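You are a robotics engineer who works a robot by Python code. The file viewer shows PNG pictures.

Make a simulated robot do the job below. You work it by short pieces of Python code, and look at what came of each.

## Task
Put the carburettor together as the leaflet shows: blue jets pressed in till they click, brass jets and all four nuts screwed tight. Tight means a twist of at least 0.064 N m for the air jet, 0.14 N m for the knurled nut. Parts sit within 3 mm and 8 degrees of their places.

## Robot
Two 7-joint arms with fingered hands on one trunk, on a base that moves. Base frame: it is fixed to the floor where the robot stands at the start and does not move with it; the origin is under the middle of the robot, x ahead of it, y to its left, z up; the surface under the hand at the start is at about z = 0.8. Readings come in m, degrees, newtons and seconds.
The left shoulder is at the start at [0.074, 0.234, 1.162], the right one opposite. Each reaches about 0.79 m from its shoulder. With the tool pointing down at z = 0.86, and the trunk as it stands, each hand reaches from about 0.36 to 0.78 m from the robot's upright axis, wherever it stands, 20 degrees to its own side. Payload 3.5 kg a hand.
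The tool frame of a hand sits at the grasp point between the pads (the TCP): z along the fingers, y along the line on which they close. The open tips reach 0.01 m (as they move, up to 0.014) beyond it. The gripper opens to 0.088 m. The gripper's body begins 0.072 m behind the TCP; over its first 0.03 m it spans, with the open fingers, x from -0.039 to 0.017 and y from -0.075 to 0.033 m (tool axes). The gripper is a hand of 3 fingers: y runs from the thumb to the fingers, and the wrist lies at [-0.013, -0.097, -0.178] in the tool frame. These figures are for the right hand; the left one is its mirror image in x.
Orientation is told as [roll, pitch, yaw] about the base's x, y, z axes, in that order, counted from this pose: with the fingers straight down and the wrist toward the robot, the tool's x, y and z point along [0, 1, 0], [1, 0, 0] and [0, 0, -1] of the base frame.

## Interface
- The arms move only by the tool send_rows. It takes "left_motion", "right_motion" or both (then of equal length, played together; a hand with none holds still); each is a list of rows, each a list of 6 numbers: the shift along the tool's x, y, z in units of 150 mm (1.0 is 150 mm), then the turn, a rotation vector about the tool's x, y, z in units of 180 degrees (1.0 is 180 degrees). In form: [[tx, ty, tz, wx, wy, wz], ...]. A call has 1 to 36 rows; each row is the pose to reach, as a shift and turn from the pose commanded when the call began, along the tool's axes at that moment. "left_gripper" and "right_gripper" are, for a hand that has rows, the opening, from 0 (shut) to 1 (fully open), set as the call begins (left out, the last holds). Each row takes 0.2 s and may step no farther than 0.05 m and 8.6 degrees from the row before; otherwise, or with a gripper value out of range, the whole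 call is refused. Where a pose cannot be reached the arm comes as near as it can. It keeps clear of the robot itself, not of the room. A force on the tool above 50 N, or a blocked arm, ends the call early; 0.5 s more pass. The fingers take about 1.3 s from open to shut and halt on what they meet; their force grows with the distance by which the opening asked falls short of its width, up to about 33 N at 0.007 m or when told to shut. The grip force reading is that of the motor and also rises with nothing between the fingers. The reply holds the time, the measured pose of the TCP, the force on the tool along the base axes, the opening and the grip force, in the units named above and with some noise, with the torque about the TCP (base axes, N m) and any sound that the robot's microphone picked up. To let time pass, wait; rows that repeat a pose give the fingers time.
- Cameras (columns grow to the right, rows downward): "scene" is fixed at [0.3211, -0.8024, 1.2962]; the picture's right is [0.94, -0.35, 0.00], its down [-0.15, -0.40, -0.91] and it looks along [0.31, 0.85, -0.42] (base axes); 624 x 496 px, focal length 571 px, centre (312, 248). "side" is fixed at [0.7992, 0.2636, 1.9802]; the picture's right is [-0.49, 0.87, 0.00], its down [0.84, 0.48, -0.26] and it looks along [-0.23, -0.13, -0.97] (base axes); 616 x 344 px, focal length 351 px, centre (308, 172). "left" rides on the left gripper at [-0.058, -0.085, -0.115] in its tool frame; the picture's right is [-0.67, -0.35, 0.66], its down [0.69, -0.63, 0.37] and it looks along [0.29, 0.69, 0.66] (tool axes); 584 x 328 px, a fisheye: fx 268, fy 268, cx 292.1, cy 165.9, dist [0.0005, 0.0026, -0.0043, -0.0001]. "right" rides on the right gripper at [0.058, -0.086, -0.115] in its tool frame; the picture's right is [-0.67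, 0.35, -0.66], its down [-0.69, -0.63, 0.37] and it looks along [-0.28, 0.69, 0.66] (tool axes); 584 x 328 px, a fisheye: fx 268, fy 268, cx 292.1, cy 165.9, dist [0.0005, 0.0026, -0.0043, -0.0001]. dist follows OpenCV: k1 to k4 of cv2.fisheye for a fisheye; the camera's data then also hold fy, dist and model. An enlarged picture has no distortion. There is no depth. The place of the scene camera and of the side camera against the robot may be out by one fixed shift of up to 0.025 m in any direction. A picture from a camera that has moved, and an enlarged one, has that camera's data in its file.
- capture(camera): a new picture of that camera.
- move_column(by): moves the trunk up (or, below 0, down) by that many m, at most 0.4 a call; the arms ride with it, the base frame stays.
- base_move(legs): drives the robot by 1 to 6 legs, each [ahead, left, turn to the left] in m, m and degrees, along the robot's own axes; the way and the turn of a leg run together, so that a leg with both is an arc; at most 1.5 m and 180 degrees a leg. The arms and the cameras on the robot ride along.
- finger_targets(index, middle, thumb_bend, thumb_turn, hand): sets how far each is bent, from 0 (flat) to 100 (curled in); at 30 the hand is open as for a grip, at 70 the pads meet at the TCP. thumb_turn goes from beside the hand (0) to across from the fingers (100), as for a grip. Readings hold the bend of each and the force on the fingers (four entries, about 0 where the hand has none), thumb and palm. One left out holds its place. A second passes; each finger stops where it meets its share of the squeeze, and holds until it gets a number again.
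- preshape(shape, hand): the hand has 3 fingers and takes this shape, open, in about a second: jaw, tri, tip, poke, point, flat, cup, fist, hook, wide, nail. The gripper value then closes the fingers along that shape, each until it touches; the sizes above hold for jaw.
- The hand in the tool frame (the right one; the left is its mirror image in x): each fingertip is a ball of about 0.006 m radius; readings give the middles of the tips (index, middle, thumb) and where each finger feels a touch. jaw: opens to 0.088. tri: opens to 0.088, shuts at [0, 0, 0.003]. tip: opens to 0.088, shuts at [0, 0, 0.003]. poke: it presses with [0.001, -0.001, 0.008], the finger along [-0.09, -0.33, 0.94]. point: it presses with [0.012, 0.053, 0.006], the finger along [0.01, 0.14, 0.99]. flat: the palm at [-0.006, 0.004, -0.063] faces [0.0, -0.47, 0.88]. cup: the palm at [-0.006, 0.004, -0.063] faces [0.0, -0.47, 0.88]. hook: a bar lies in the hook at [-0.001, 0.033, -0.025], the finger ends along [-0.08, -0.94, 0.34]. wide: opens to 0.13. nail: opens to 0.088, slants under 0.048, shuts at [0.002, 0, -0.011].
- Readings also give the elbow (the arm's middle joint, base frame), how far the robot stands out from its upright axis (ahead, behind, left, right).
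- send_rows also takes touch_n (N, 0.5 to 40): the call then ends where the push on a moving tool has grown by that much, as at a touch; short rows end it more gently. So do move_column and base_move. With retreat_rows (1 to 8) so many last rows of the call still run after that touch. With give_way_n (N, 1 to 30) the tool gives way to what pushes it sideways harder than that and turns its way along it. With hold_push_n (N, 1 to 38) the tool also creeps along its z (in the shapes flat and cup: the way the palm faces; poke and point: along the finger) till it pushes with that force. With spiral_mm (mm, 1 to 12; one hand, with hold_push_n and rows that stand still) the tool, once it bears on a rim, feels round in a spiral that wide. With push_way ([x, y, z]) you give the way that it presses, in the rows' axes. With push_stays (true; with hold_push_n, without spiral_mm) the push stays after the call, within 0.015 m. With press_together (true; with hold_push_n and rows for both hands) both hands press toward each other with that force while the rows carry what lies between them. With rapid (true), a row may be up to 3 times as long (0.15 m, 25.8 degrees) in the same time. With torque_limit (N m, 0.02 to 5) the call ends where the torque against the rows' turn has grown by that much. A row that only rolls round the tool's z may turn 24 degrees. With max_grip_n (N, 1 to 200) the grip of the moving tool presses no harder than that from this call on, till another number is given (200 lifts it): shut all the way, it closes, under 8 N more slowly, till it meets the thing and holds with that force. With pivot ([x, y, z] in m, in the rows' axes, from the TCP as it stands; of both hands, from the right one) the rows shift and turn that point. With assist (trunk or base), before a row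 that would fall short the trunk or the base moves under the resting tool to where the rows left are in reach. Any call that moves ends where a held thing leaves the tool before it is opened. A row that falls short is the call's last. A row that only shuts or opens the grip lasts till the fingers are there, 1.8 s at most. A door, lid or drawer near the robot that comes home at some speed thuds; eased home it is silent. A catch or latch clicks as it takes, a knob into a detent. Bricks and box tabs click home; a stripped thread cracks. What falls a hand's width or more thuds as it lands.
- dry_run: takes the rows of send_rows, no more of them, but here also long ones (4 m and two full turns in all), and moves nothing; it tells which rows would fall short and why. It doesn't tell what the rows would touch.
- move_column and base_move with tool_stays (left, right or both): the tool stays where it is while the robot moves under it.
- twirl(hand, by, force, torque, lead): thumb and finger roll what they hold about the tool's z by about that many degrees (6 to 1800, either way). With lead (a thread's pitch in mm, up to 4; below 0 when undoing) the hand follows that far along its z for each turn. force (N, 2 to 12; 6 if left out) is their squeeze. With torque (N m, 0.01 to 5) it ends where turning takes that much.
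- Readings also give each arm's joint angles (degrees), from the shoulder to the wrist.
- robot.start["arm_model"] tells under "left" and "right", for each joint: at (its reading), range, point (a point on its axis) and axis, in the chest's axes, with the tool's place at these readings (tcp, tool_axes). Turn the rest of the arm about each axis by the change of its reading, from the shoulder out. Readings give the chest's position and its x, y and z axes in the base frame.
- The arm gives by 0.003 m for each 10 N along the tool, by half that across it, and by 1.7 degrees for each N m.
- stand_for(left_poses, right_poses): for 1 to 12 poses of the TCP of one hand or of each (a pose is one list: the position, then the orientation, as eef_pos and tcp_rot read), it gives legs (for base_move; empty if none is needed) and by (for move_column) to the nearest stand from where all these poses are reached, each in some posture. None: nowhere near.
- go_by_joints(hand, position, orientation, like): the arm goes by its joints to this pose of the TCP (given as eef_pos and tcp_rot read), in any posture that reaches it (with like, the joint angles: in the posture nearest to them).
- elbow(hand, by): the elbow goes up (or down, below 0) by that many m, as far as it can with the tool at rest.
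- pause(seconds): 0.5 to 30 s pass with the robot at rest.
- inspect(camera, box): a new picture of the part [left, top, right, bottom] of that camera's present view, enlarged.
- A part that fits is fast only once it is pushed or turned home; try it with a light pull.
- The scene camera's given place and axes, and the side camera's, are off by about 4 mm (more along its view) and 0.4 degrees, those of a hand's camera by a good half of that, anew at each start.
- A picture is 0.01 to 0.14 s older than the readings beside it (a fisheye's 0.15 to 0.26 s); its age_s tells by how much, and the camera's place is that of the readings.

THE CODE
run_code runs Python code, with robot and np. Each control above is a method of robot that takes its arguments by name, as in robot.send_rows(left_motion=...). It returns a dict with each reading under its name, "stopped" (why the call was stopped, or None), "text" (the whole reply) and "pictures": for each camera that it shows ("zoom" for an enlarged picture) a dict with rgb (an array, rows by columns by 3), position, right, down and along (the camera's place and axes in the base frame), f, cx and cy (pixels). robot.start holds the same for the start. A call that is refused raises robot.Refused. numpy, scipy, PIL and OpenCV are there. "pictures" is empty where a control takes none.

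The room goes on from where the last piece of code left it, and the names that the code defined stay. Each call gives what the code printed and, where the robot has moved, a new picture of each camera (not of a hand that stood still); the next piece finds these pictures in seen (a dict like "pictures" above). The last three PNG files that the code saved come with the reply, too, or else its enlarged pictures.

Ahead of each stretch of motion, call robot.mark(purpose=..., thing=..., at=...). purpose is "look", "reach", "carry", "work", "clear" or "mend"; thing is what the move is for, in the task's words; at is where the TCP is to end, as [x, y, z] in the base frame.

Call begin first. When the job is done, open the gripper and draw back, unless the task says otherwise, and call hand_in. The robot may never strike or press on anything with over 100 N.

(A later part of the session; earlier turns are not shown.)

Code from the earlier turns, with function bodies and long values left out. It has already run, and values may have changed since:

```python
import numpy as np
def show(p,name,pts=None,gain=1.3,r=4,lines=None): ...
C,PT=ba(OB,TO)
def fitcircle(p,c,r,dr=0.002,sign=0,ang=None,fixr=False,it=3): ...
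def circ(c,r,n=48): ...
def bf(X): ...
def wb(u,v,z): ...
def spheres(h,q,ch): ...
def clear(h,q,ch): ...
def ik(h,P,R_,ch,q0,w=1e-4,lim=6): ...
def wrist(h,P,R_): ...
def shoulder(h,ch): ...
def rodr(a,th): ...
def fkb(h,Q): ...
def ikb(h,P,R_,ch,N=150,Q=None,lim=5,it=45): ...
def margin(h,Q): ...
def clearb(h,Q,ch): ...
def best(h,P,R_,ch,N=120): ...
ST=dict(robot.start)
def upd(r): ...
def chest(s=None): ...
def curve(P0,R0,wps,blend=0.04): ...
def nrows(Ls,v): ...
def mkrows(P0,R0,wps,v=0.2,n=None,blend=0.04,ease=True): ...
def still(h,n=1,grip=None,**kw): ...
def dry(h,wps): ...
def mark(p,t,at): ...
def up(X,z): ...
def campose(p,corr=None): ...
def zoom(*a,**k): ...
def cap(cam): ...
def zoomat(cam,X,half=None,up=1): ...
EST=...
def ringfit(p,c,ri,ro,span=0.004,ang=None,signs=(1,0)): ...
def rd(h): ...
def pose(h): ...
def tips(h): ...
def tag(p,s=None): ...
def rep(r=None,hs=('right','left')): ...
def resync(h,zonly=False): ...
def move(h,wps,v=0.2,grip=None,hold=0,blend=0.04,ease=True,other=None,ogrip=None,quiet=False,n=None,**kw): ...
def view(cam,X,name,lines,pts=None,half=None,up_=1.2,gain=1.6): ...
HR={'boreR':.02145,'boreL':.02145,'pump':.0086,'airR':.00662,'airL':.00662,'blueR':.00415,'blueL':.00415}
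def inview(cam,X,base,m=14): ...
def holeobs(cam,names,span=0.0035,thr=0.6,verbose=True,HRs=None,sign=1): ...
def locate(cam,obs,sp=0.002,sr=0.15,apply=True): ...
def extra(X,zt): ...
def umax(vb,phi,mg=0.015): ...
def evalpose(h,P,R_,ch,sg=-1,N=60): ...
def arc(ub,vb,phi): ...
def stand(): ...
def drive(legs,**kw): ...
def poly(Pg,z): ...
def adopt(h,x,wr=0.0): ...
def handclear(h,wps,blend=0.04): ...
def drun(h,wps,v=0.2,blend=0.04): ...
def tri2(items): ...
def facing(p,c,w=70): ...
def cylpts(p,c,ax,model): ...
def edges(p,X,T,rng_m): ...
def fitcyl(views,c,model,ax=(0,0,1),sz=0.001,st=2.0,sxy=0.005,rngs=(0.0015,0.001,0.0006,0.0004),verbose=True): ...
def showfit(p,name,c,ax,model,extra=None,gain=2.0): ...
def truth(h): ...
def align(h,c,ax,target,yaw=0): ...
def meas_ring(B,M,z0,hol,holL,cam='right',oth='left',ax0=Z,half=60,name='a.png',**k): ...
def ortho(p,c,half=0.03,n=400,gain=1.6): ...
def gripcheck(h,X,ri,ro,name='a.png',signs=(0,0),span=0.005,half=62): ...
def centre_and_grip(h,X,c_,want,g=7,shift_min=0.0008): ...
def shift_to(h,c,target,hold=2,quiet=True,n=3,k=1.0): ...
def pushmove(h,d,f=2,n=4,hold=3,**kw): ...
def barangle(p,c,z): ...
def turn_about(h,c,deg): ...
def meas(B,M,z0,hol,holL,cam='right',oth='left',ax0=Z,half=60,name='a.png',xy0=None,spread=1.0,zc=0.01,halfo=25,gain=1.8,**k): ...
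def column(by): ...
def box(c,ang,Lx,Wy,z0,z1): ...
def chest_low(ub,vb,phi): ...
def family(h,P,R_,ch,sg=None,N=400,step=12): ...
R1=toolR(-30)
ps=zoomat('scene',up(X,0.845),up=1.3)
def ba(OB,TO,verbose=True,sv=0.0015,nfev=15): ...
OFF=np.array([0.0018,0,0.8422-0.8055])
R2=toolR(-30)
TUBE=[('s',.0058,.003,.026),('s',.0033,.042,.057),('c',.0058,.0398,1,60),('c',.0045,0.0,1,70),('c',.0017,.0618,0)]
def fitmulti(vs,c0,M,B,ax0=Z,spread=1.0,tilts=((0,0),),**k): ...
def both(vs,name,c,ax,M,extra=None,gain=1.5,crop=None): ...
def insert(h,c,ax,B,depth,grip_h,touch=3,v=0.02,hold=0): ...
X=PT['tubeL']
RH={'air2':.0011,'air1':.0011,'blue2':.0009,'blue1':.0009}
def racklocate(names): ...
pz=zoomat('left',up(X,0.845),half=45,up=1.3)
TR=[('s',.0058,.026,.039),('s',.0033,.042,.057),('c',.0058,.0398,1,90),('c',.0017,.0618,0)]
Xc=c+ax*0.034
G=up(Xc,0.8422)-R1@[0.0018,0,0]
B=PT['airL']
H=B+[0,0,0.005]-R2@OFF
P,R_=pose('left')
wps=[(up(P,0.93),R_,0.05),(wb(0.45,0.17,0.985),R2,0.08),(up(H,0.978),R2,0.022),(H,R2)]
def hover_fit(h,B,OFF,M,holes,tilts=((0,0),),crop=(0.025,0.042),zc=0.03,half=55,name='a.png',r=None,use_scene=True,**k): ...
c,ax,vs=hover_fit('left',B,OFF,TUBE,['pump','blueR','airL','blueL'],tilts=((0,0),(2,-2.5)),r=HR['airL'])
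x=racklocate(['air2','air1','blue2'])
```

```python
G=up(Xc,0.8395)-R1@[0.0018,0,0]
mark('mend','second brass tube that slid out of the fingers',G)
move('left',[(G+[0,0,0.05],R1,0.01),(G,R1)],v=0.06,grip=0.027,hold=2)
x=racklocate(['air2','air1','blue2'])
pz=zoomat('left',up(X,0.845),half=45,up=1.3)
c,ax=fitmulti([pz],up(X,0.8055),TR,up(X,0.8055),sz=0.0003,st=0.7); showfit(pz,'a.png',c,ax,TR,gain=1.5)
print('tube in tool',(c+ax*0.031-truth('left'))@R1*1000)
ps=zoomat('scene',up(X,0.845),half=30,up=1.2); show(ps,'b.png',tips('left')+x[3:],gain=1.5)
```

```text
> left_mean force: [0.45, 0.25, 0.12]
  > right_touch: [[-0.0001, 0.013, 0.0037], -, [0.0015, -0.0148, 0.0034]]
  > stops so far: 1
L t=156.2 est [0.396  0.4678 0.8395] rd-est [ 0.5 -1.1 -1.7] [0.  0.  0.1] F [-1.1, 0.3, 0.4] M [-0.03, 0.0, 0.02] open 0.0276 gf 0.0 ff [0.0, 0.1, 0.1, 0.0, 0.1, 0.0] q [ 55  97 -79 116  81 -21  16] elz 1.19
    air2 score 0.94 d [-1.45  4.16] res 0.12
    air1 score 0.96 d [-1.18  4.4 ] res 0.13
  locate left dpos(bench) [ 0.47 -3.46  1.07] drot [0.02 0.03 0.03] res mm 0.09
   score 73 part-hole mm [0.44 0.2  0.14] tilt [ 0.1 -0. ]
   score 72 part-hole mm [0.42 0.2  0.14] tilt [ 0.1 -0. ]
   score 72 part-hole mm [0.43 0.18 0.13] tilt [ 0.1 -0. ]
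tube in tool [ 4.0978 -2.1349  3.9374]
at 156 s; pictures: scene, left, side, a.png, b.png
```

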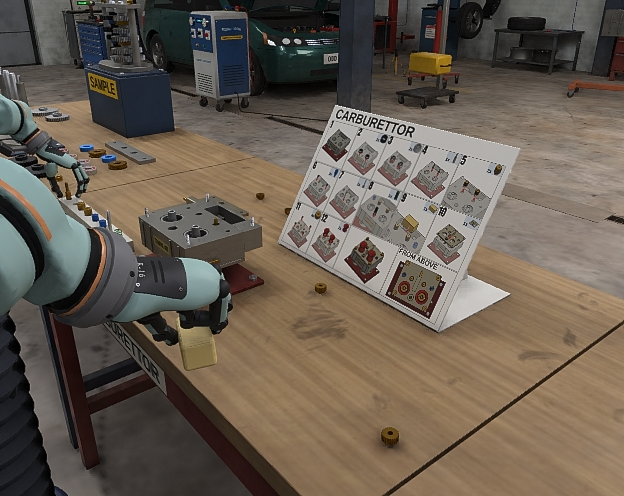

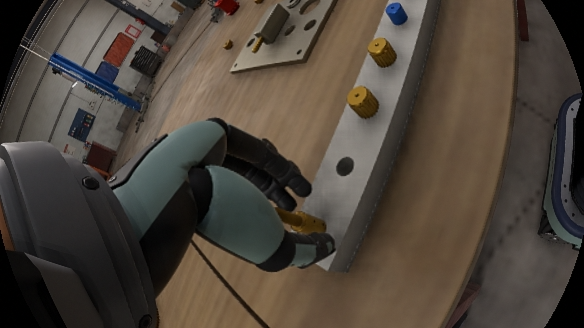

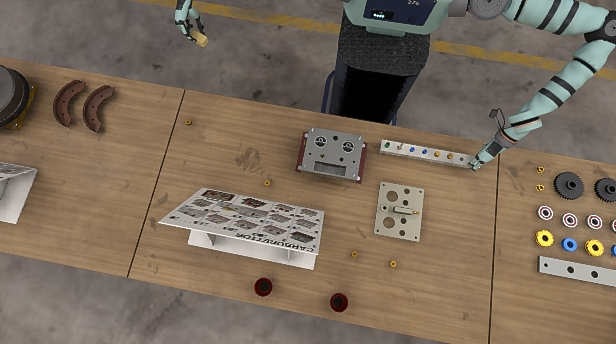

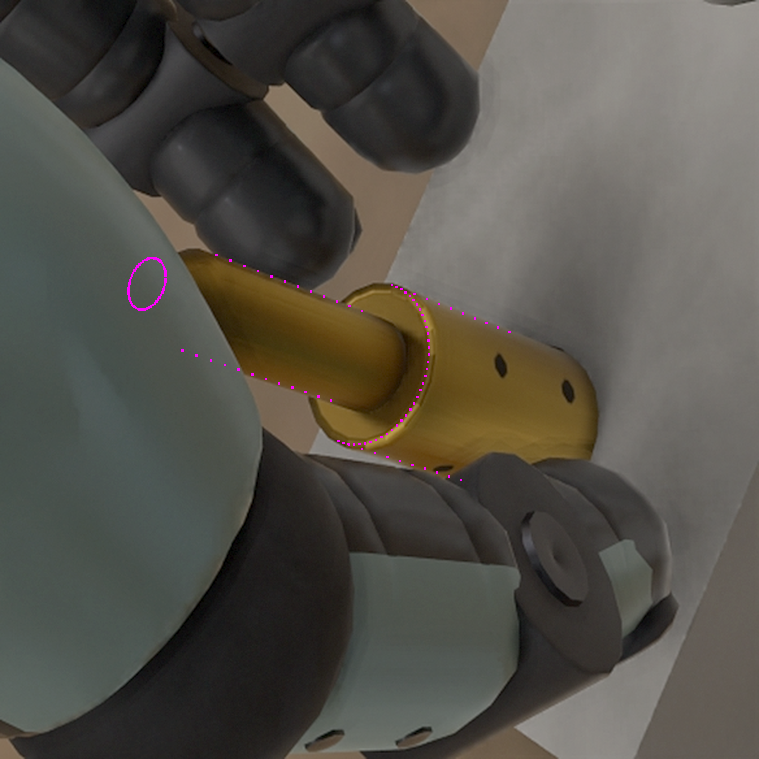

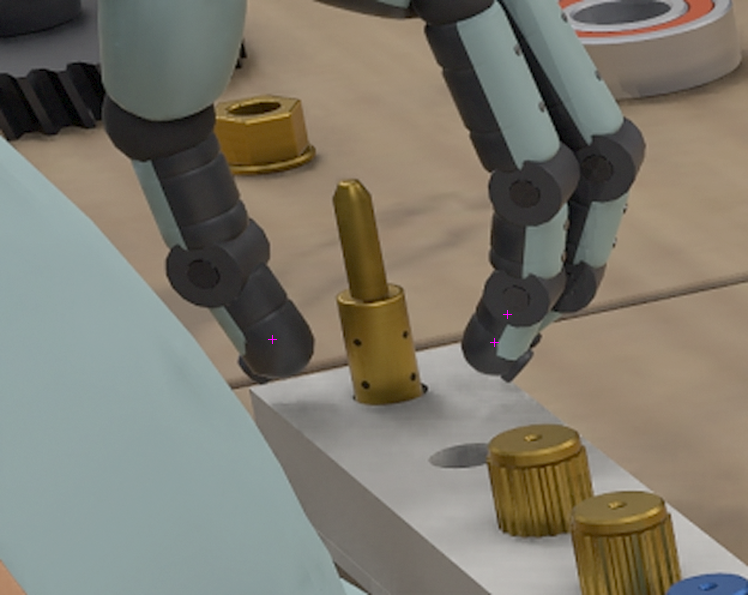

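```python
def centre_tube(X,M,hgrip,want,zg,lm,k=0.8,tol=0.0008,tries=2,zb=0.8055,half=45,zc=0.845):
    for i in range(tries+1):
        x=racklocate(lm); pz=zoomat('left',up(X,zc),half=half,up=1.3)
        c,ax=fitmulti([pz],up(X,zb),M,up(X,zb),sz=0.0003,st=0.7); P=truth('left'); R_=pose('left')[1]
        Xc=c+ax*hgrip; G=up(Xc,zg)-R_@np.array(want); print('  part in tool',((Xc-P)@R_*1000).round(1),'z err',round((P[2]-zg)*1000,1))
        EST['left']=(P,R_)
        if (np.linalg.norm((G-P)[:2])<tol and abs(G[2]-P[2])<0.0012) or i==tries: break
        move('left',[(P+(G-P)*[k,k,1],R_)],n=3,hold=2,quiet=True)
    showfit(pz,'a.png',c,ax,M,gain=1.5); return c,ax
P=truth('left'); EST['left']=(P,R1); G=up(c+ax*0.031,0.8398)-R1@[0.0018,0,0]
move('left',[(P+(G-P)*[.8,.8,1],R1)],n=3,hold=2,quiet=True)
c,ax=centre_tube(X,TR,0.031,[0.0018,0,0],0.8398,['air2','air1'],tries=1)
r=still('left',1,grip=0,max_grip_n=10); print(ST['left_fingertips'])
```

```text
air2 score 0.94 d [0.09 0.36] res 0.11
    air1 score 0.96 d [ 0.34 -0.02] res 0.14
  locate left dpos(bench) [ 0.43 -0.74 -0.61] drot [0.02 0.03 0.03] res mm 0.08
   score 94 part-hole mm [0.48 0.51 0.02] tilt [-0.7 -0.6]
   score 86 part-hole mm [1.04 0.57 0.02] tilt [-0.7 -0.7]
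   score 83 part-hole mm [1.   0.63 0.02] tilt [-0.7 -0.7]
  part in tool [ 2.5 -1.5  2.7] z err -0.6
    air2 score 0.94 d [-0.01 -0.48] res 0.13
    air1 score 0.96 d [ 0.06 -0.47] res 0.14
  locate left dpos(bench) [-0.09  0.55  0.1 ] drot [0.   0.01 0.01] res mm 0.03
   score 107 part-hole mm [0.93 0.05 0.03] tilt [-0.5  0. ]
   score 107 part-hole mm [0.94 0.07 0.03] tilt [-0.5 -0. ]
   score 107 part-hole mm [0.91 0.39 0.01] tilt [-1.  -0.5]
  part in tool [1.7 0.6 3.4] z err 0.1
  > left_mean force: [-0.26, 0.05, 0.21]
  > left_touch: [[-0.0035, 0.0047, 0.0039], [0.0061, 0.0061, 0.0037], [0.0005, -0.0061, 0.0031]]
  > right_touch: [[0.0001, 0.0139, 0.0029], -, [-0.0005, -0.015, 0.0032]]
  > stops so far: 1
L t=159.9 est [0.3955 0.4677 0.8399] rd-est [-1.8  2.2 -1.7] [0.  0.  0.1] F [0.2, -0.2, 0.1] M [0.0, -0.02, 0.01] open 0.0046 gf 10.2 ff [3.5, 2.5, 0.1, 0.0, 4.5, 0.0] q [ 54  97 -80 116  82 -20  14] elz 1.19
[[-0.0046, 0.0081, 0.0032], [0.0085, 0.0081, 0.003], [0.0, -0.0096, 0.0029]]
at 160 s; pictures: scene, left, side, a.png
```

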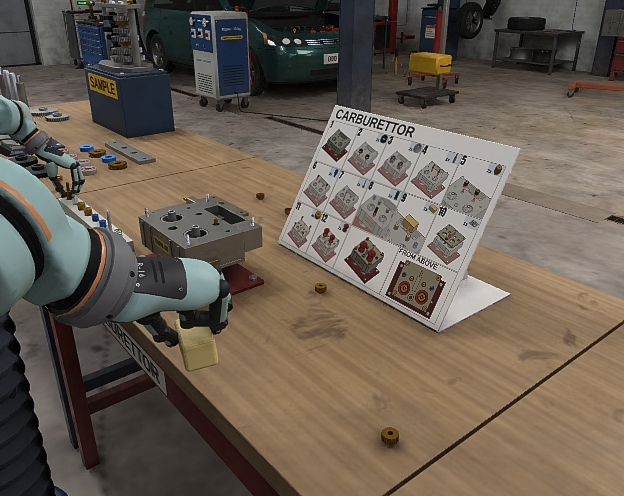

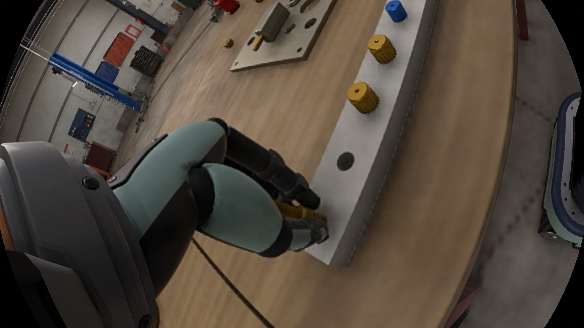

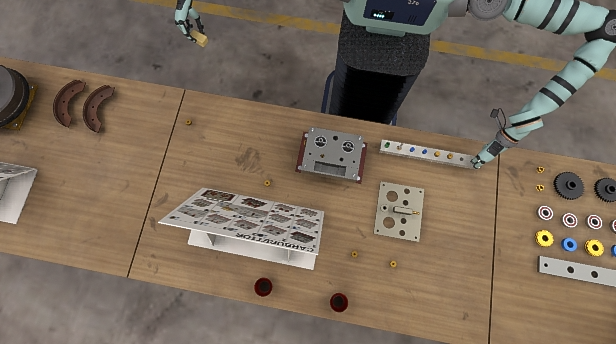

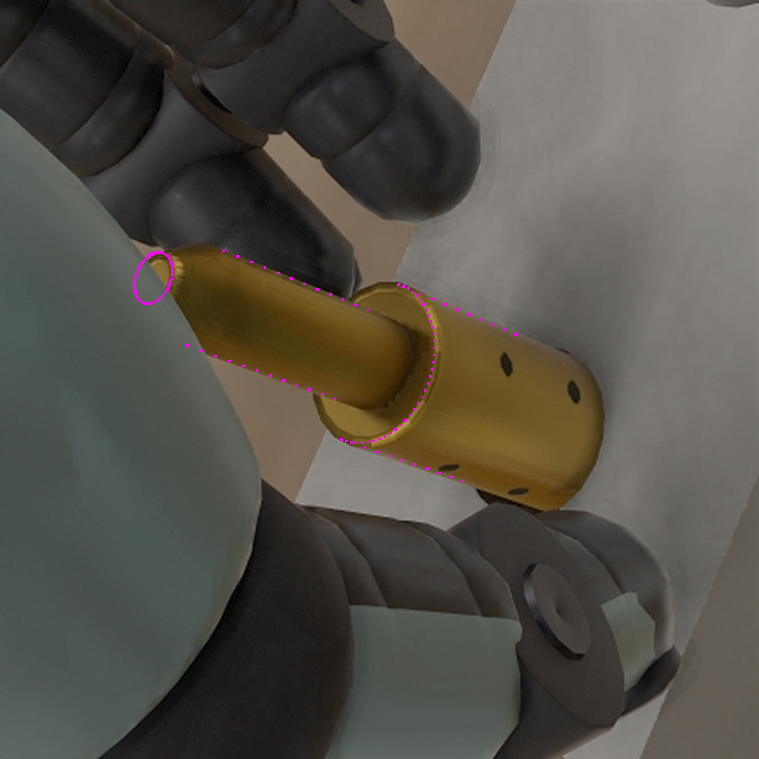

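```python
P,R_=pose('left'); OFF=np.array([0.0018,0,0.8399-0.8055])
B=PT['airL']; H=B+[0,0,0.005]-R2@OFF
mark('carry','brass tube into the left well',H+[0,0,-0.027])
r=move('left',[(P+[0,0,0.027],R_)],v=0.035,quiet=True); rep(r,('left',))
if not r['stopped']:
    wps=[(up(P,0.93),R_,0.05),(wb(0.45,0.17,0.982),R2,0.08),(up(H,0.975),R2,0.022),(H,R2)]
    r=move('left',wps,v=0.17,hold=2)
    if not r['stopped']: c,ax,vs=hover_fit('left',B,OFF,TUBE,['pump','blueR','airL','blueL'],tilts=((0,0),(2,-2.5)),r=HR['airL'])
```

```text
> left_touch: [[-0.0034, 0.0051, 0.0039], [0.0063, 0.0049, 0.0034], [-0.0001, -0.0049, 0.0026]]
  > right_touch: [[-0.0002, 0.0131, 0.0031], -, [0.0002, -0.0151, 0.0032]]
  > stops so far: 1
L t=161.6 est [0.3955 0.4677 0.8669] rd-est [-0.6  1.2 -0.8] [0.  0.  0.1] F [-0.3, 0.2, 0.2] M [0.0, 0.03, 0.02] open 0.0041 gf 10.3 ff [6.6, 4.8, 0.1, 0.0, 9.3, 0.0] q [ 57 100 -78 118  89 -23  11] elz 1.2
  > left_mean force: [-0.2, -0.26, -0.42]
  > left_touch: [[-0.0018, 0.005, 0.0034], [0.0065, 0.0061, 0.0035], [0.0013, -0.0038, 0.0016]]
  > right_touch: [[0.0005, 0.0121, 0.0028], -, [0.0007, -0.0149, 0.003]]
  > stops so far: 1
L t=166.3 est [0.4954 0.0196 0.9409] rd-est [ 1.   2.2 -4.7] [0.  0.1 0.1] F [-0.2, -0.8, -0.2] M [-0.02, 0.01, 0.02] open 0.0055 gf 9.9 ff [5.5, 5.4, 0.0, 0.1, 8.1, 0.1] q [ 92  27 -78  91  76 -75  82] elz 1.15
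   holes ['pump', 'blueR', 'airL', 'blueL']
  locate left dpos(bench) [ 0.39  0.62 -2.03] drot [ 0.02  0.06 -0.09] res mm 0.13
   score 235 part-hole mm [0.11 0.97 4.04] tilt [ 2.7 -4.7]
   score 228 part-hole mm [0.12 0.9  3.74] tilt [ 3.7 -2.8]
   score 225 part-hole mm [-0.07  0.9   3.77] tilt [ 3.8 -2.8]
at 166 s; pictures: scene, left, side, a.png
```

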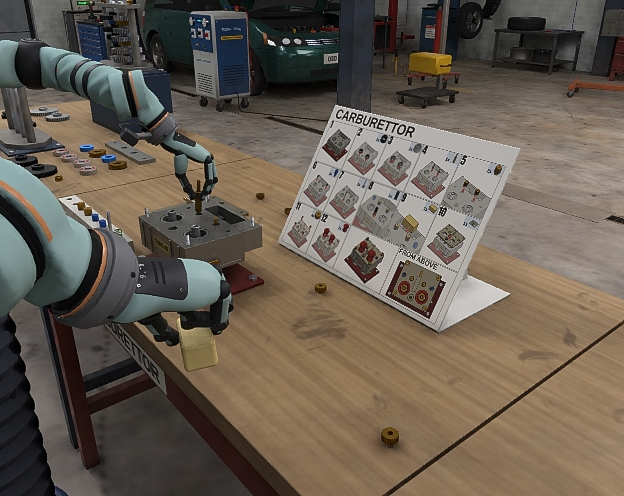

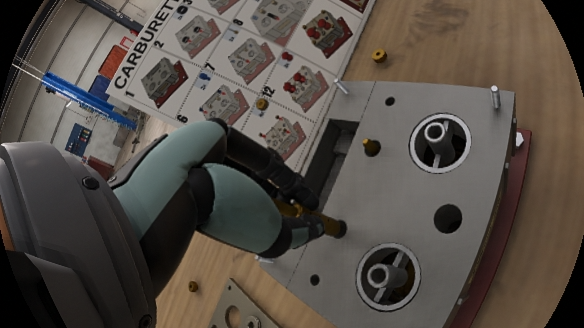

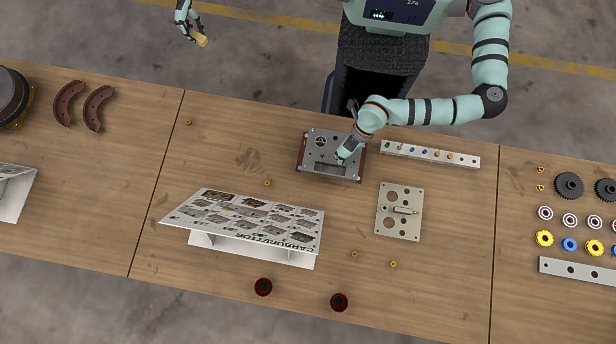

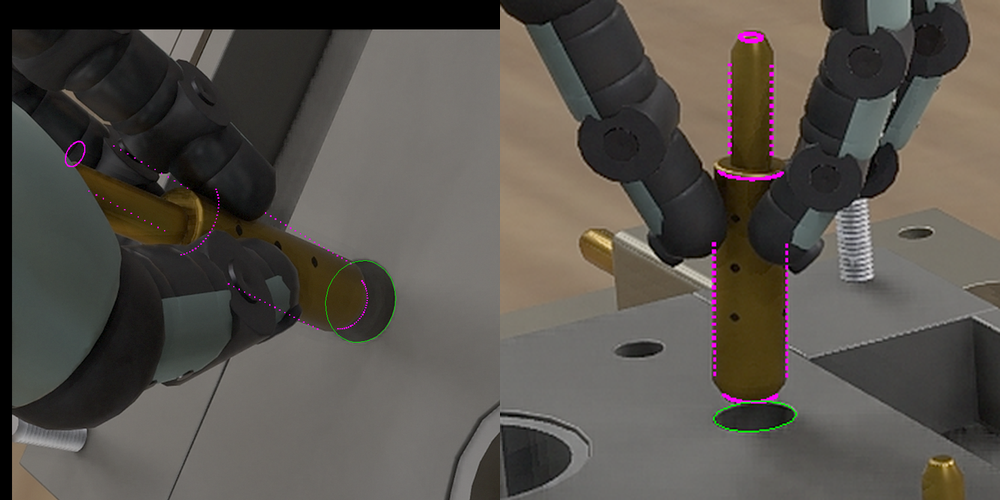

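```python
c,ax=fitmulti(vs,c,TUBE,B,tilts=((5,-1),(6.5,0),(8,1)),spread=0.6,st=8); both(vs,'a.png',c,ax,TUBE,[circ(B,HR['airL'])],crop=(0.025,0.042))
```

```text
score 223 part-hole mm [-0.2   0.52  3.67] tilt [ 5.4 -0.4]
   score 221 part-hole mm [-0.28  0.51  3.71] tilt [ 5.4 -0.3]
   score 220 part-hole mm [-0.34  0.54  3.71] tilt [ 5.3 -0.4]
at 166 s; pictures: a.png
```

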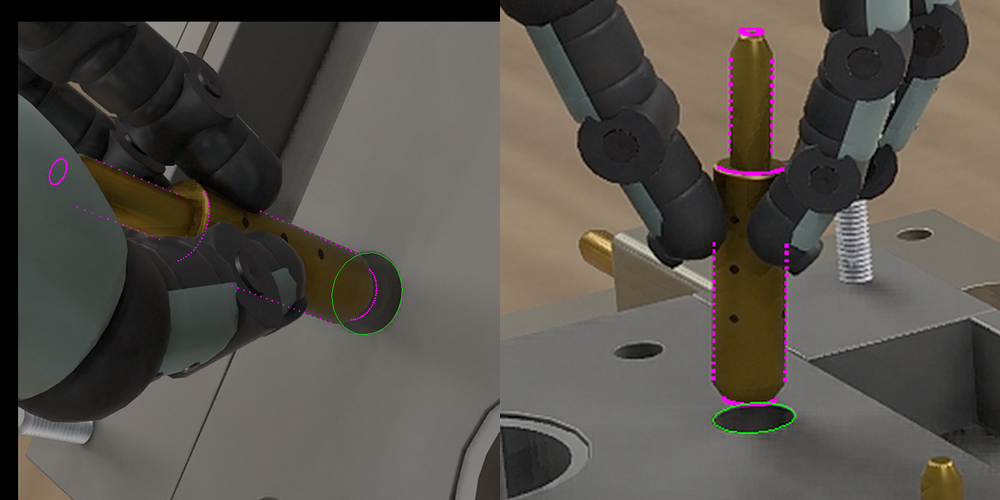

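```python
import inspect as _i
mark('carry','tube',up(B,0.912))
r=insert('left',c,ax,B,0.021,0.031,hold=2)
print(r['stopped'], bf(ST['left_contact_force']), bf(ST['left_eef_pos']))
view('scene',B+[0,0,0.02],'a.png',[circ(B,0.00662)])
```

```text
> left_mean force: [0.84, -0.37, -0.01]
  > left_touch: [[-0.0021, 0.0053, 0.0032], [0.0063, 0.0045, 0.0043], [-0.0002, -0.0047, 0.0036]]
  > right_touch: [[-0.0001, 0.0136, 0.003], -, [0.0009, -0.0145, 0.0037]]
  > stops so far: 1
L t=168.7 est [0.4933 0.0199 0.9142] rd-est [ 1.1  2.  -0.4] [0.  0.  0.1] F [0.3, -1.1, 0.1] M [0.03, -0.05, 0.0] open 0.0036 gf 10.0 ff [6.3, 6.5, 0.1, 0.0, 7.8, 0.0] q [ 90  26 -79  91  73 -74  82] elz 1.13
None [-0.075  -1.1377  0.1   ] [0.4943 0.0218 0.9138]
at 169 s; pictures: scene, left, side, a.png
```

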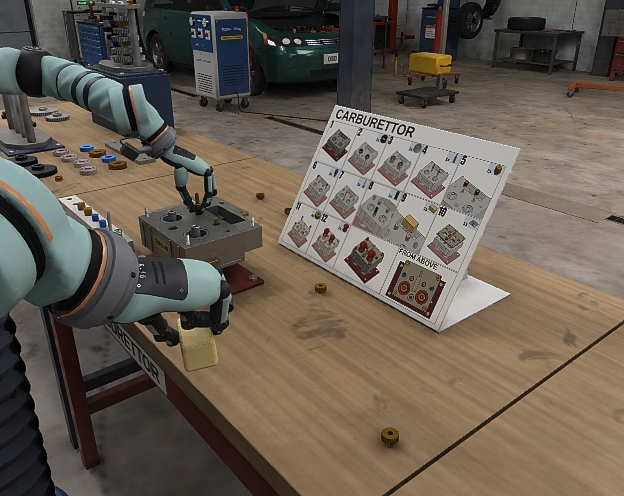

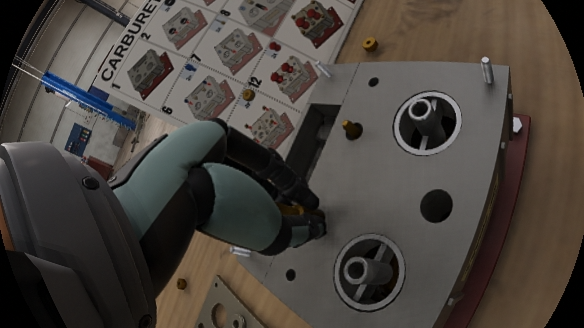

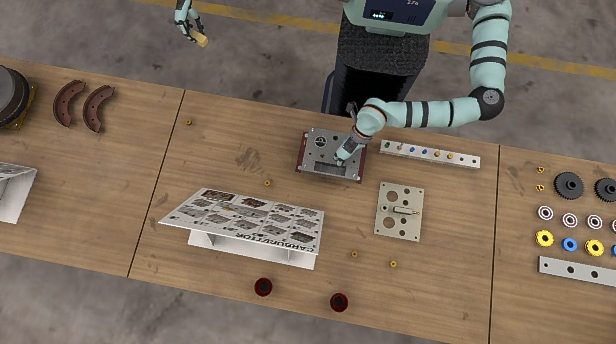

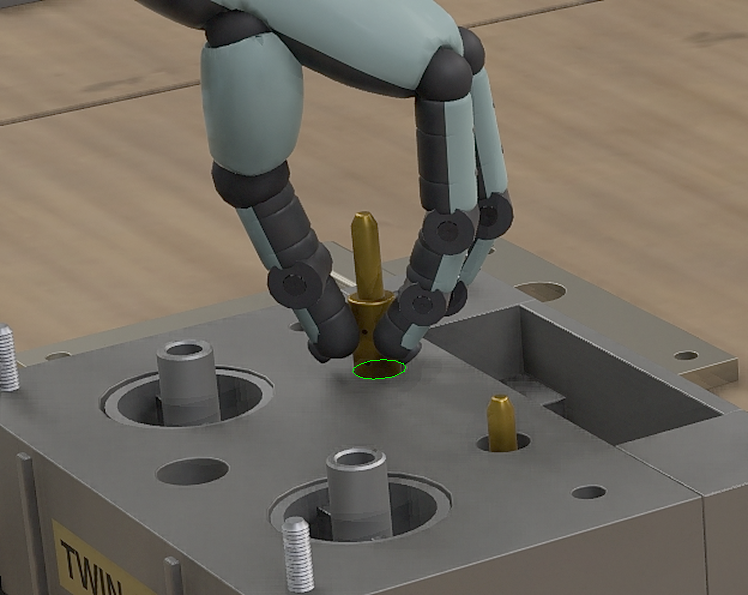

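```python
mark('clear','tube',pose('left')[0])
r=still('left',3,grip=0.027)
print(r['text'][-300:])
view('scene',B+[0,0,0.012],'a.png',[circ(B,0.00662)])
# leaflet zoom for steps 5..8
```

```text
> left_mean force: [0.29, -0.19, 0.04]
  > right_touch: [[-0.0005, 0.0124, 0.0025], -, [0.001, -0.0153, 0.0031]]
  > stops so far: 1
L t=170.5 est [0.4933 0.0199 0.9142] rd-est [ 0.6  1.7 -1.2] [0.  0.1 0.1] F [-0.4, 1.1, -0.5] M [-0.01, 0.03, 0.03] open 0.0287 gf 0.1 ff [0.0, 0.1, 0.0, 0.0, 0.0, 0.0] q [ 90  26 -79  91  73 -74  82] elz 1.13
of: [100.0, -90.0]
trunk travel left (down, up): [-0.227, 0.228]
robot x, y, heading: [-0.056, 0.0874, 20.3]
stands out: [0.569, 0.233, 0.317, 0.687]
chest position: [-0.0409, 0.0886, 1.1504]
chest axes: [[0.9296, 0.3415, -0.1391], [-0.3446, 0.9388, 0.0019], [0.1312, 0.0462, 0.9903]]
stops so far: 1
at 171 s; pictures: scene, left, side, a.png
```

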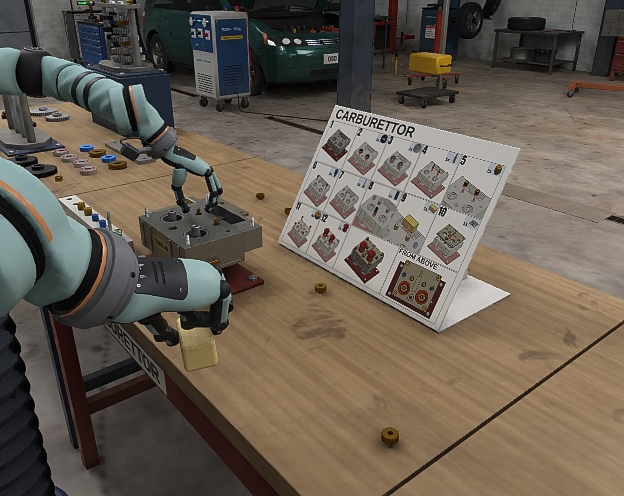

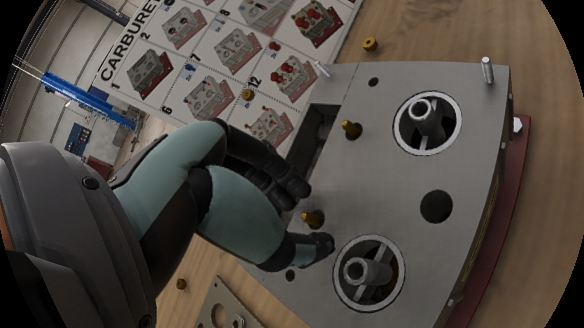

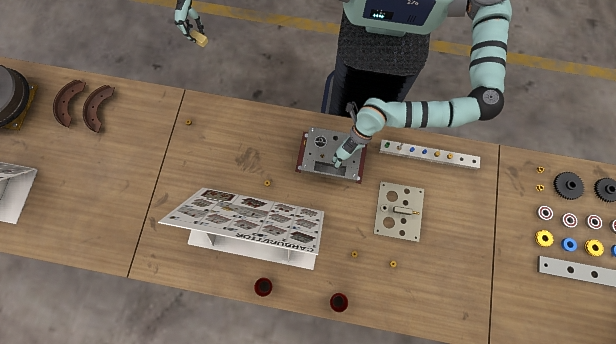

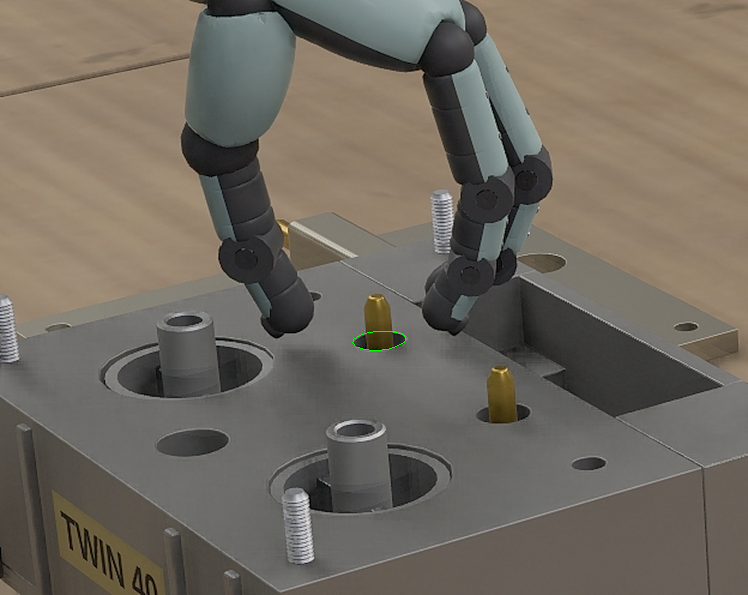

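```python
p=zoom('scene',[420,140,525,225]); show(p,'a.png',gain=1.0)
p=zoom('scene',[290,160,400,248]); show(p,'b.png',gain=1.0)
p=zoom('scene',[50,180,130,244]); show(p,'c.png',gain=1.3)
```

```text
at 171 s; pictures: a.png, b.png, c.png
```

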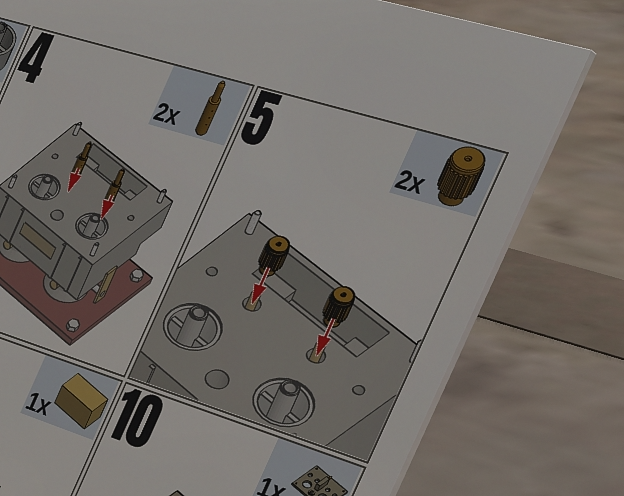

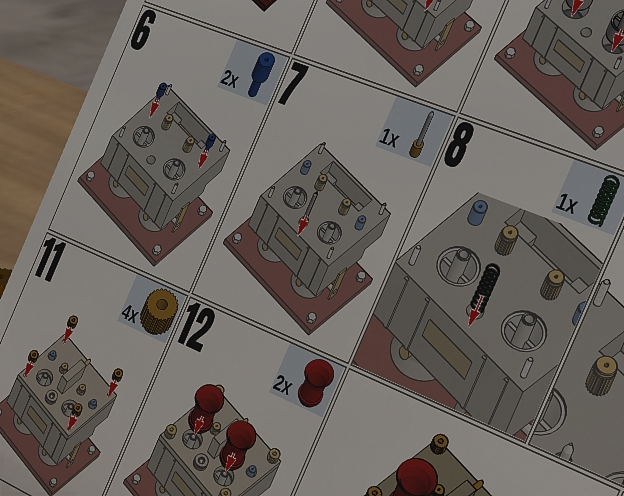

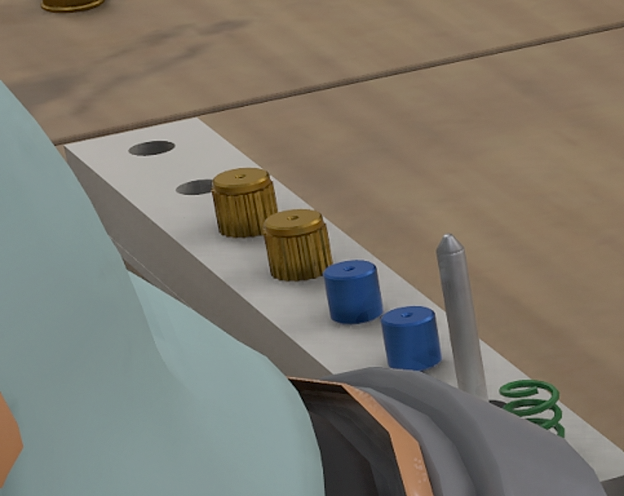

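```python
P,R_=pose('left'); X=PT['air1']
H=up(X,0.868)
wps=[(up(P,0.965),R_,0.03),(up(X,0.95),R1,0.05),(H,R1)]
print(bf(X)); drun('left',wps)
mark('reach','brass air jet',up(X,0.8375))
r=move('left',wps,v=0.25)
r=upd(robot.preshape(shape='tip',hand='left')); rep(r,('left',))
x=racklocate(['air1','air2','blue1','blue2'])
pz=view('left',X,'a.png',[circ(X,0.0086),circ(X,0.0011)],half=55)
```

```text
[0.3959 0.3406 0.8413]
13 rows: every row is in reach
leaflet clearance 0.151 at [0.493 0.02  0.914] part 0 wrist-shoulder 0.287 0.455
  > right_touch: [[0.0003, 0.013, 0.0048], -, [0.0002, -0.0147, 0.0032]]
  > stops so far: 1
L t=173.8 est [0.3959 0.3406 0.868 ] rd-est [-1.8 -0.1  0.1] [0.  0.  0.1] F [-0.1, 0.4, -0.9] M [-0.04, -0.02, -0.04] open 0.0287 gf 0.1 ff [0.0, 0.0, 0.0, 0.0, 0.0, 0.0] q [ 61  85 -75 130  59 -46  60] elz 1.16
  > right_touch: [[-0.0004, 0.013, 0.0044], -, [-0.0006, -0.0147, 0.0038]]
  > stops so far: 1
L t=174.7 est [0.3959 0.3406 0.868 ] rd-est [-1.6  0.  -0.4] [0.  0.1 0.1] F [0.4, -0.8, -0.1] M [0.01, 0.0, 0.02] open 0.0782 gf 0.0 ff [0.0, 0.0, 0.0, 0.0, 0.1, 0.0] q [ 61  85 -75 130  59 -46  60] elz 1.16
    air1 score 0.92 d [-1.93  1.6 ] res 0.12
    air2 score 0.62 d [-3.93 -0.03] res 0.18
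    blue1 score 0.93 d [-1.78  2.1 ] res 0.12
    blue2 score 0.85 d [-2.02  2.01] res 0.18
  locate left dpos(bench) [ 1.04 -1.62  1.61] drot [0.06 0.14 0.1 ] res mm 1.65
at 176 s; pictures: scene, left, side, a.png
```

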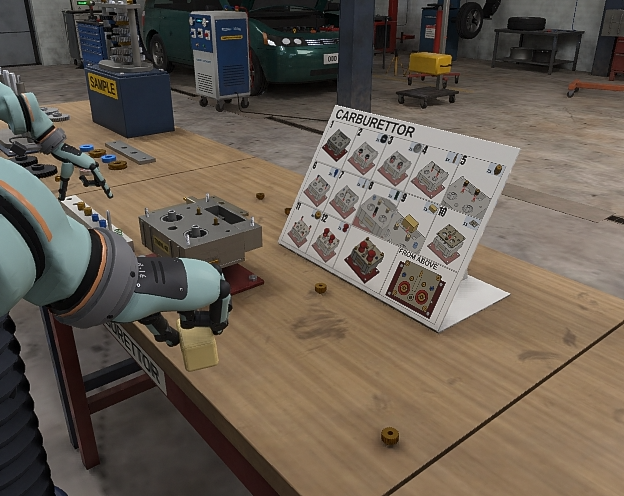

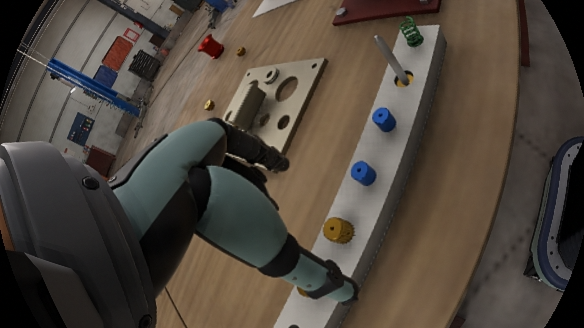

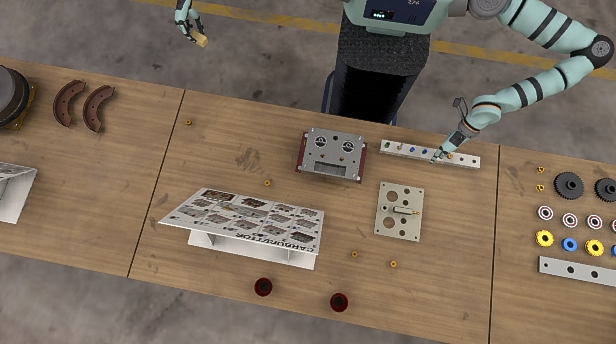

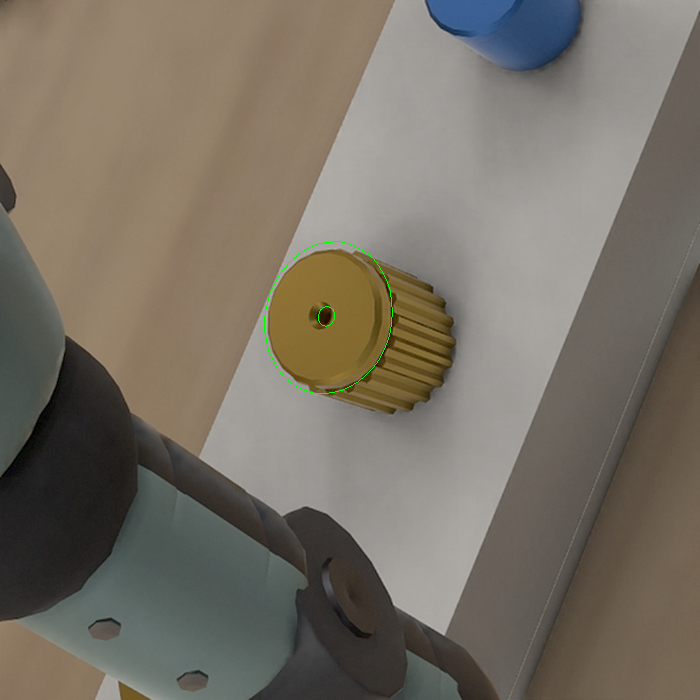

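```python
x=racklocate(['air1','blue1','blue2'])
pz=zoomat('left',X,half=35,up=1.2)
c_,r_,e=fitcircle(pz,X,0.0072,dr=0.0012,sign=-1); print(bf(c_),r_,e)
c2,r2,e2=fitcircle(pz,X,0.0016,dr=0.0007,sign=0); print(bf(c2),r2,e2)
show(pz,'a.png',lines=[circ(c_,r_),circ(c2,r2),circ(up(c_,0.8263),0.0086)],gain=1.5)
print(ST['left_fingertips'], (c_-truth('left'))@R1*1000)
```

```text
air1 score 0.89 d [0.21 0.14] res 0.09
    blue1 score 0.91 d [ 0.08 -0.17] res 0.12
    blue2 score 0.82 d [-0.01  0.14] res 0.17
  locate left dpos(bench) [ 1.28 -1.69  0.97] drot [0.01 0.03 0.03] res mm 0.14
[0.3964 0.3406 0.8413] 0.007107734495806584 4.32649103303223e-05
[0.3965 0.3406 0.8413] 0.0015614735220005433 2.9254733755292245e-05
[[-0.0006, 0.0495, 0.0021], [0.0076, -0.0027, -0.0362], [0.0, -0.0492, 0.0021]] [ 1.1166 -1.5875 27.6927]
at 178 s; pictures: a.png
```

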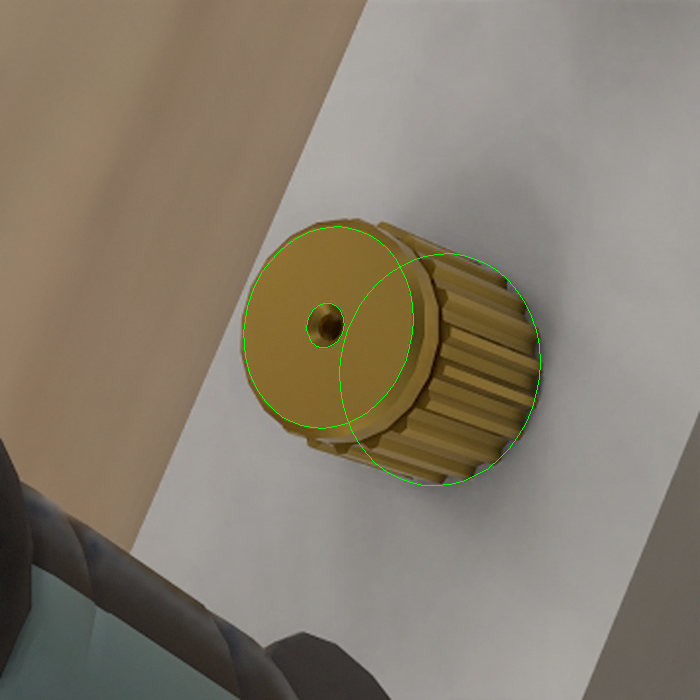

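```python
def topfit(h,X,r=0.0071,half=35,sign=-1,ri=0.00156,span=0.003,name=None):
    pz=zoomat(h,X,half=half,up=1.2)
    c_,s=ringfit(pz,X,r,ri,span=span,signs=(sign,0))
    c_,r_,e=fitcircle(pz,c_,r,dr=0.0005,sign=sign,fixr=True)
    P=truth(h); R_=pose(h)[1]
    print('  top',bf(c_),'score',s,'res',round(e*1000,2),'in tool',((c_-P)@R_*1000).round(1))
    if name: show(pz,name,P+np.array(ST[h+'_fingertips'])@R_.T,lines=[circ(c_,r)]+([circ(c_,ri)] if ri else []),gain=1.5)
    return c_
XJ=c_.copy(); P=truth('left'); EST['left']=(P,R1)
G=up(XJ,0.8378)-R1@np.array([-0.0002,0,0])
r=move('left',[(up(G,0.855),R1,0.005),(G,R1)],v=0.05,grip=0.032,hold=2)
x=racklocate(['air1','blue1','blue2'])
c_=topfit('left',XJ,half=50,name='a.png'); print(ST['left_fingertips'])
```

```text
> left_mean force: [0.02, -0.34, 0.25]
  > right_touch: [[-0.0006, 0.0125, 0.0045], -, [-0.0001, -0.0158, 0.0035]]
  > stops so far: 1
L t=182.0 est [0.3965 0.3408 0.8378] rd-est [-2.5  2.9 -0.2] [0.  0.1 0.1] F [-0.4, 0.7, 0.4] M [-0.02, 0.01, -0.01] open 0.0317 gf 0.0 ff [0.1, 0.0, 0.0, 0.0, 0.0, 0.1] q [ 56  83 -75 127  53 -44  61] elz 1.14
    air1 score 0.87 d [-0.35 -1.02] res 0.13
    blue1 score 0.94 d [-0.13 -0.38] res 0.07
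    blue2 score 0.9 d [-0.26 -0.59] res 0.1
  locate left dpos(bench) [-0.54  0.93  0.93] drot [0.02 0.03 0.03] res mm 0.06
  top [0.3964 0.3406 0.8413] score 0.97 res 0.09 in tool [-0.8  1.  -2.5]
[[0.0001, 0.0211, 0.0029], [0.0078, -0.0023, -0.0402], [0.0003, -0.0231, 0.003]]
at 182 s; pictures: scene, left, side, a.png
```

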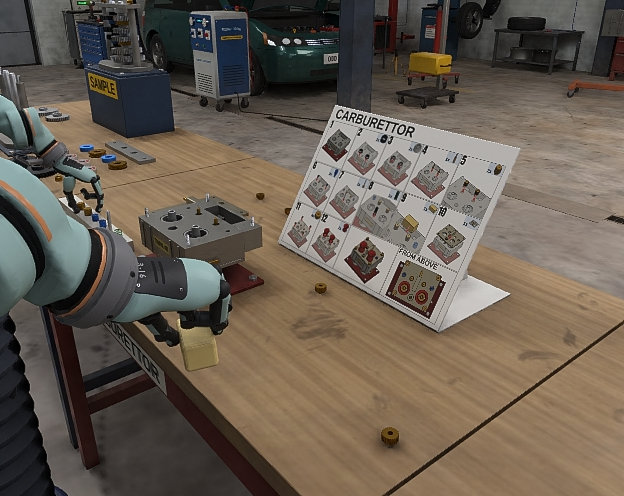

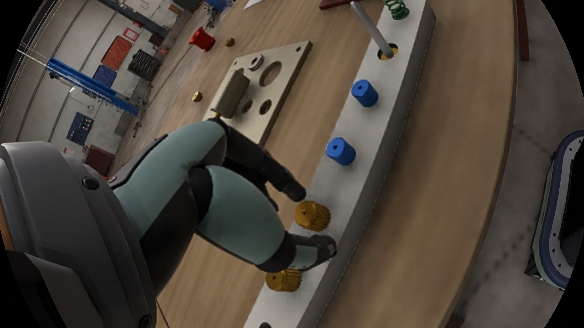

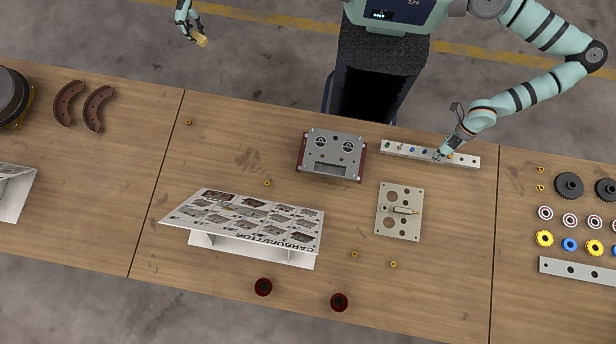

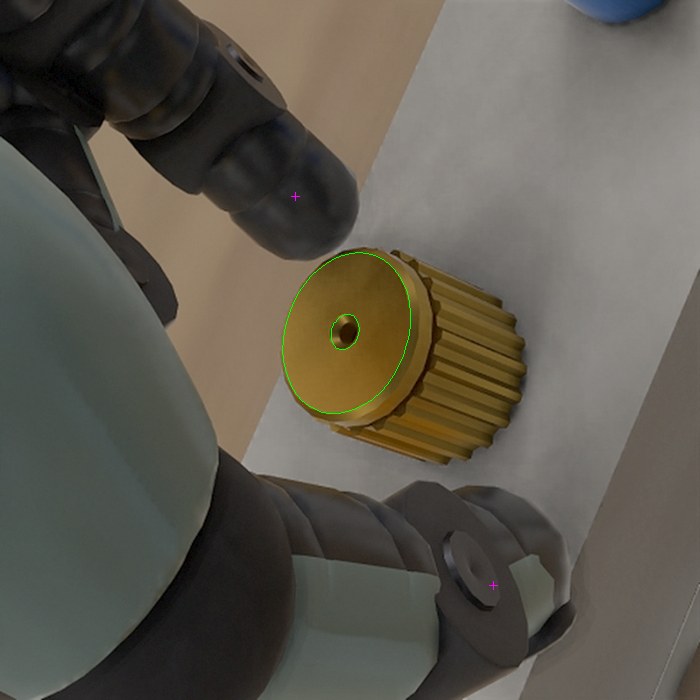

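```python
P=truth('left'); EST['left']=(P,R1)
G=up(c_,0.8377)-R1@np.array([0.0001,0,0]); G=P+(G-P)*[0.7,0.7,1]
r=move('left',[(G,R1)],n=2,grip=0,hold=6,max_grip_n=8)
x=racklocate(['air1','blue1','blue2'])
c_=topfit('left',XJ,half=50,name='a.png'); print(ST['left_fingertips'],ST['left_touch'])
```

```text
> left_mean force: [0.53, 0.57, 1.18]
  > left_touch: [[-0.0009, 0.0062, 0.0034], -, [-0.0006, -0.0087, 0.002]]
  > right_touch: [[0.0009, 0.0132, 0.0041], -, [0.001, -0.0151, 0.0035]]
  > stops so far: 1
L t=184.8 est [0.3962 0.3409 0.8377] rd-est [-2.   2.8 -0.7] [0.  0.  0.1] F [0.3, 0.1, 1.2] M [-0.01, 0.02, 0.0] open 0.0086 gf 7.9 ff [8.8, 0.0, 0.1, 0.0, 8.5, 0.0] q [ 56  82 -75 127  53 -44  61] elz 1.14
    air1 score 0.86 d [-1.13 -0.17] res 0.12
    blue1 score 0.95 d [-0.58  0.08] res 0.08
    blue2 score 0.89 d [-0.7  -0.05] res 0.1
  locate left dpos(bench) [0.5  0.13 0.46] drot [0.04 0.06 0.09] res mm 0.15
  top [0.3962 0.3401 0.8413] score 0.95 res 0.17 in tool [-1.  -0.  -3.1]
[[0.0005, 0.0106, 0.0038], [0.0078, -0.0016, -0.0483], [0.0004, -0.0121, 0.0017]] [[-0.0009, 0.0062, 0.0034], None, [-0.0006, -0.0087, 0.002]]
at 185 s; pictures: scene, left, side, a.png
```

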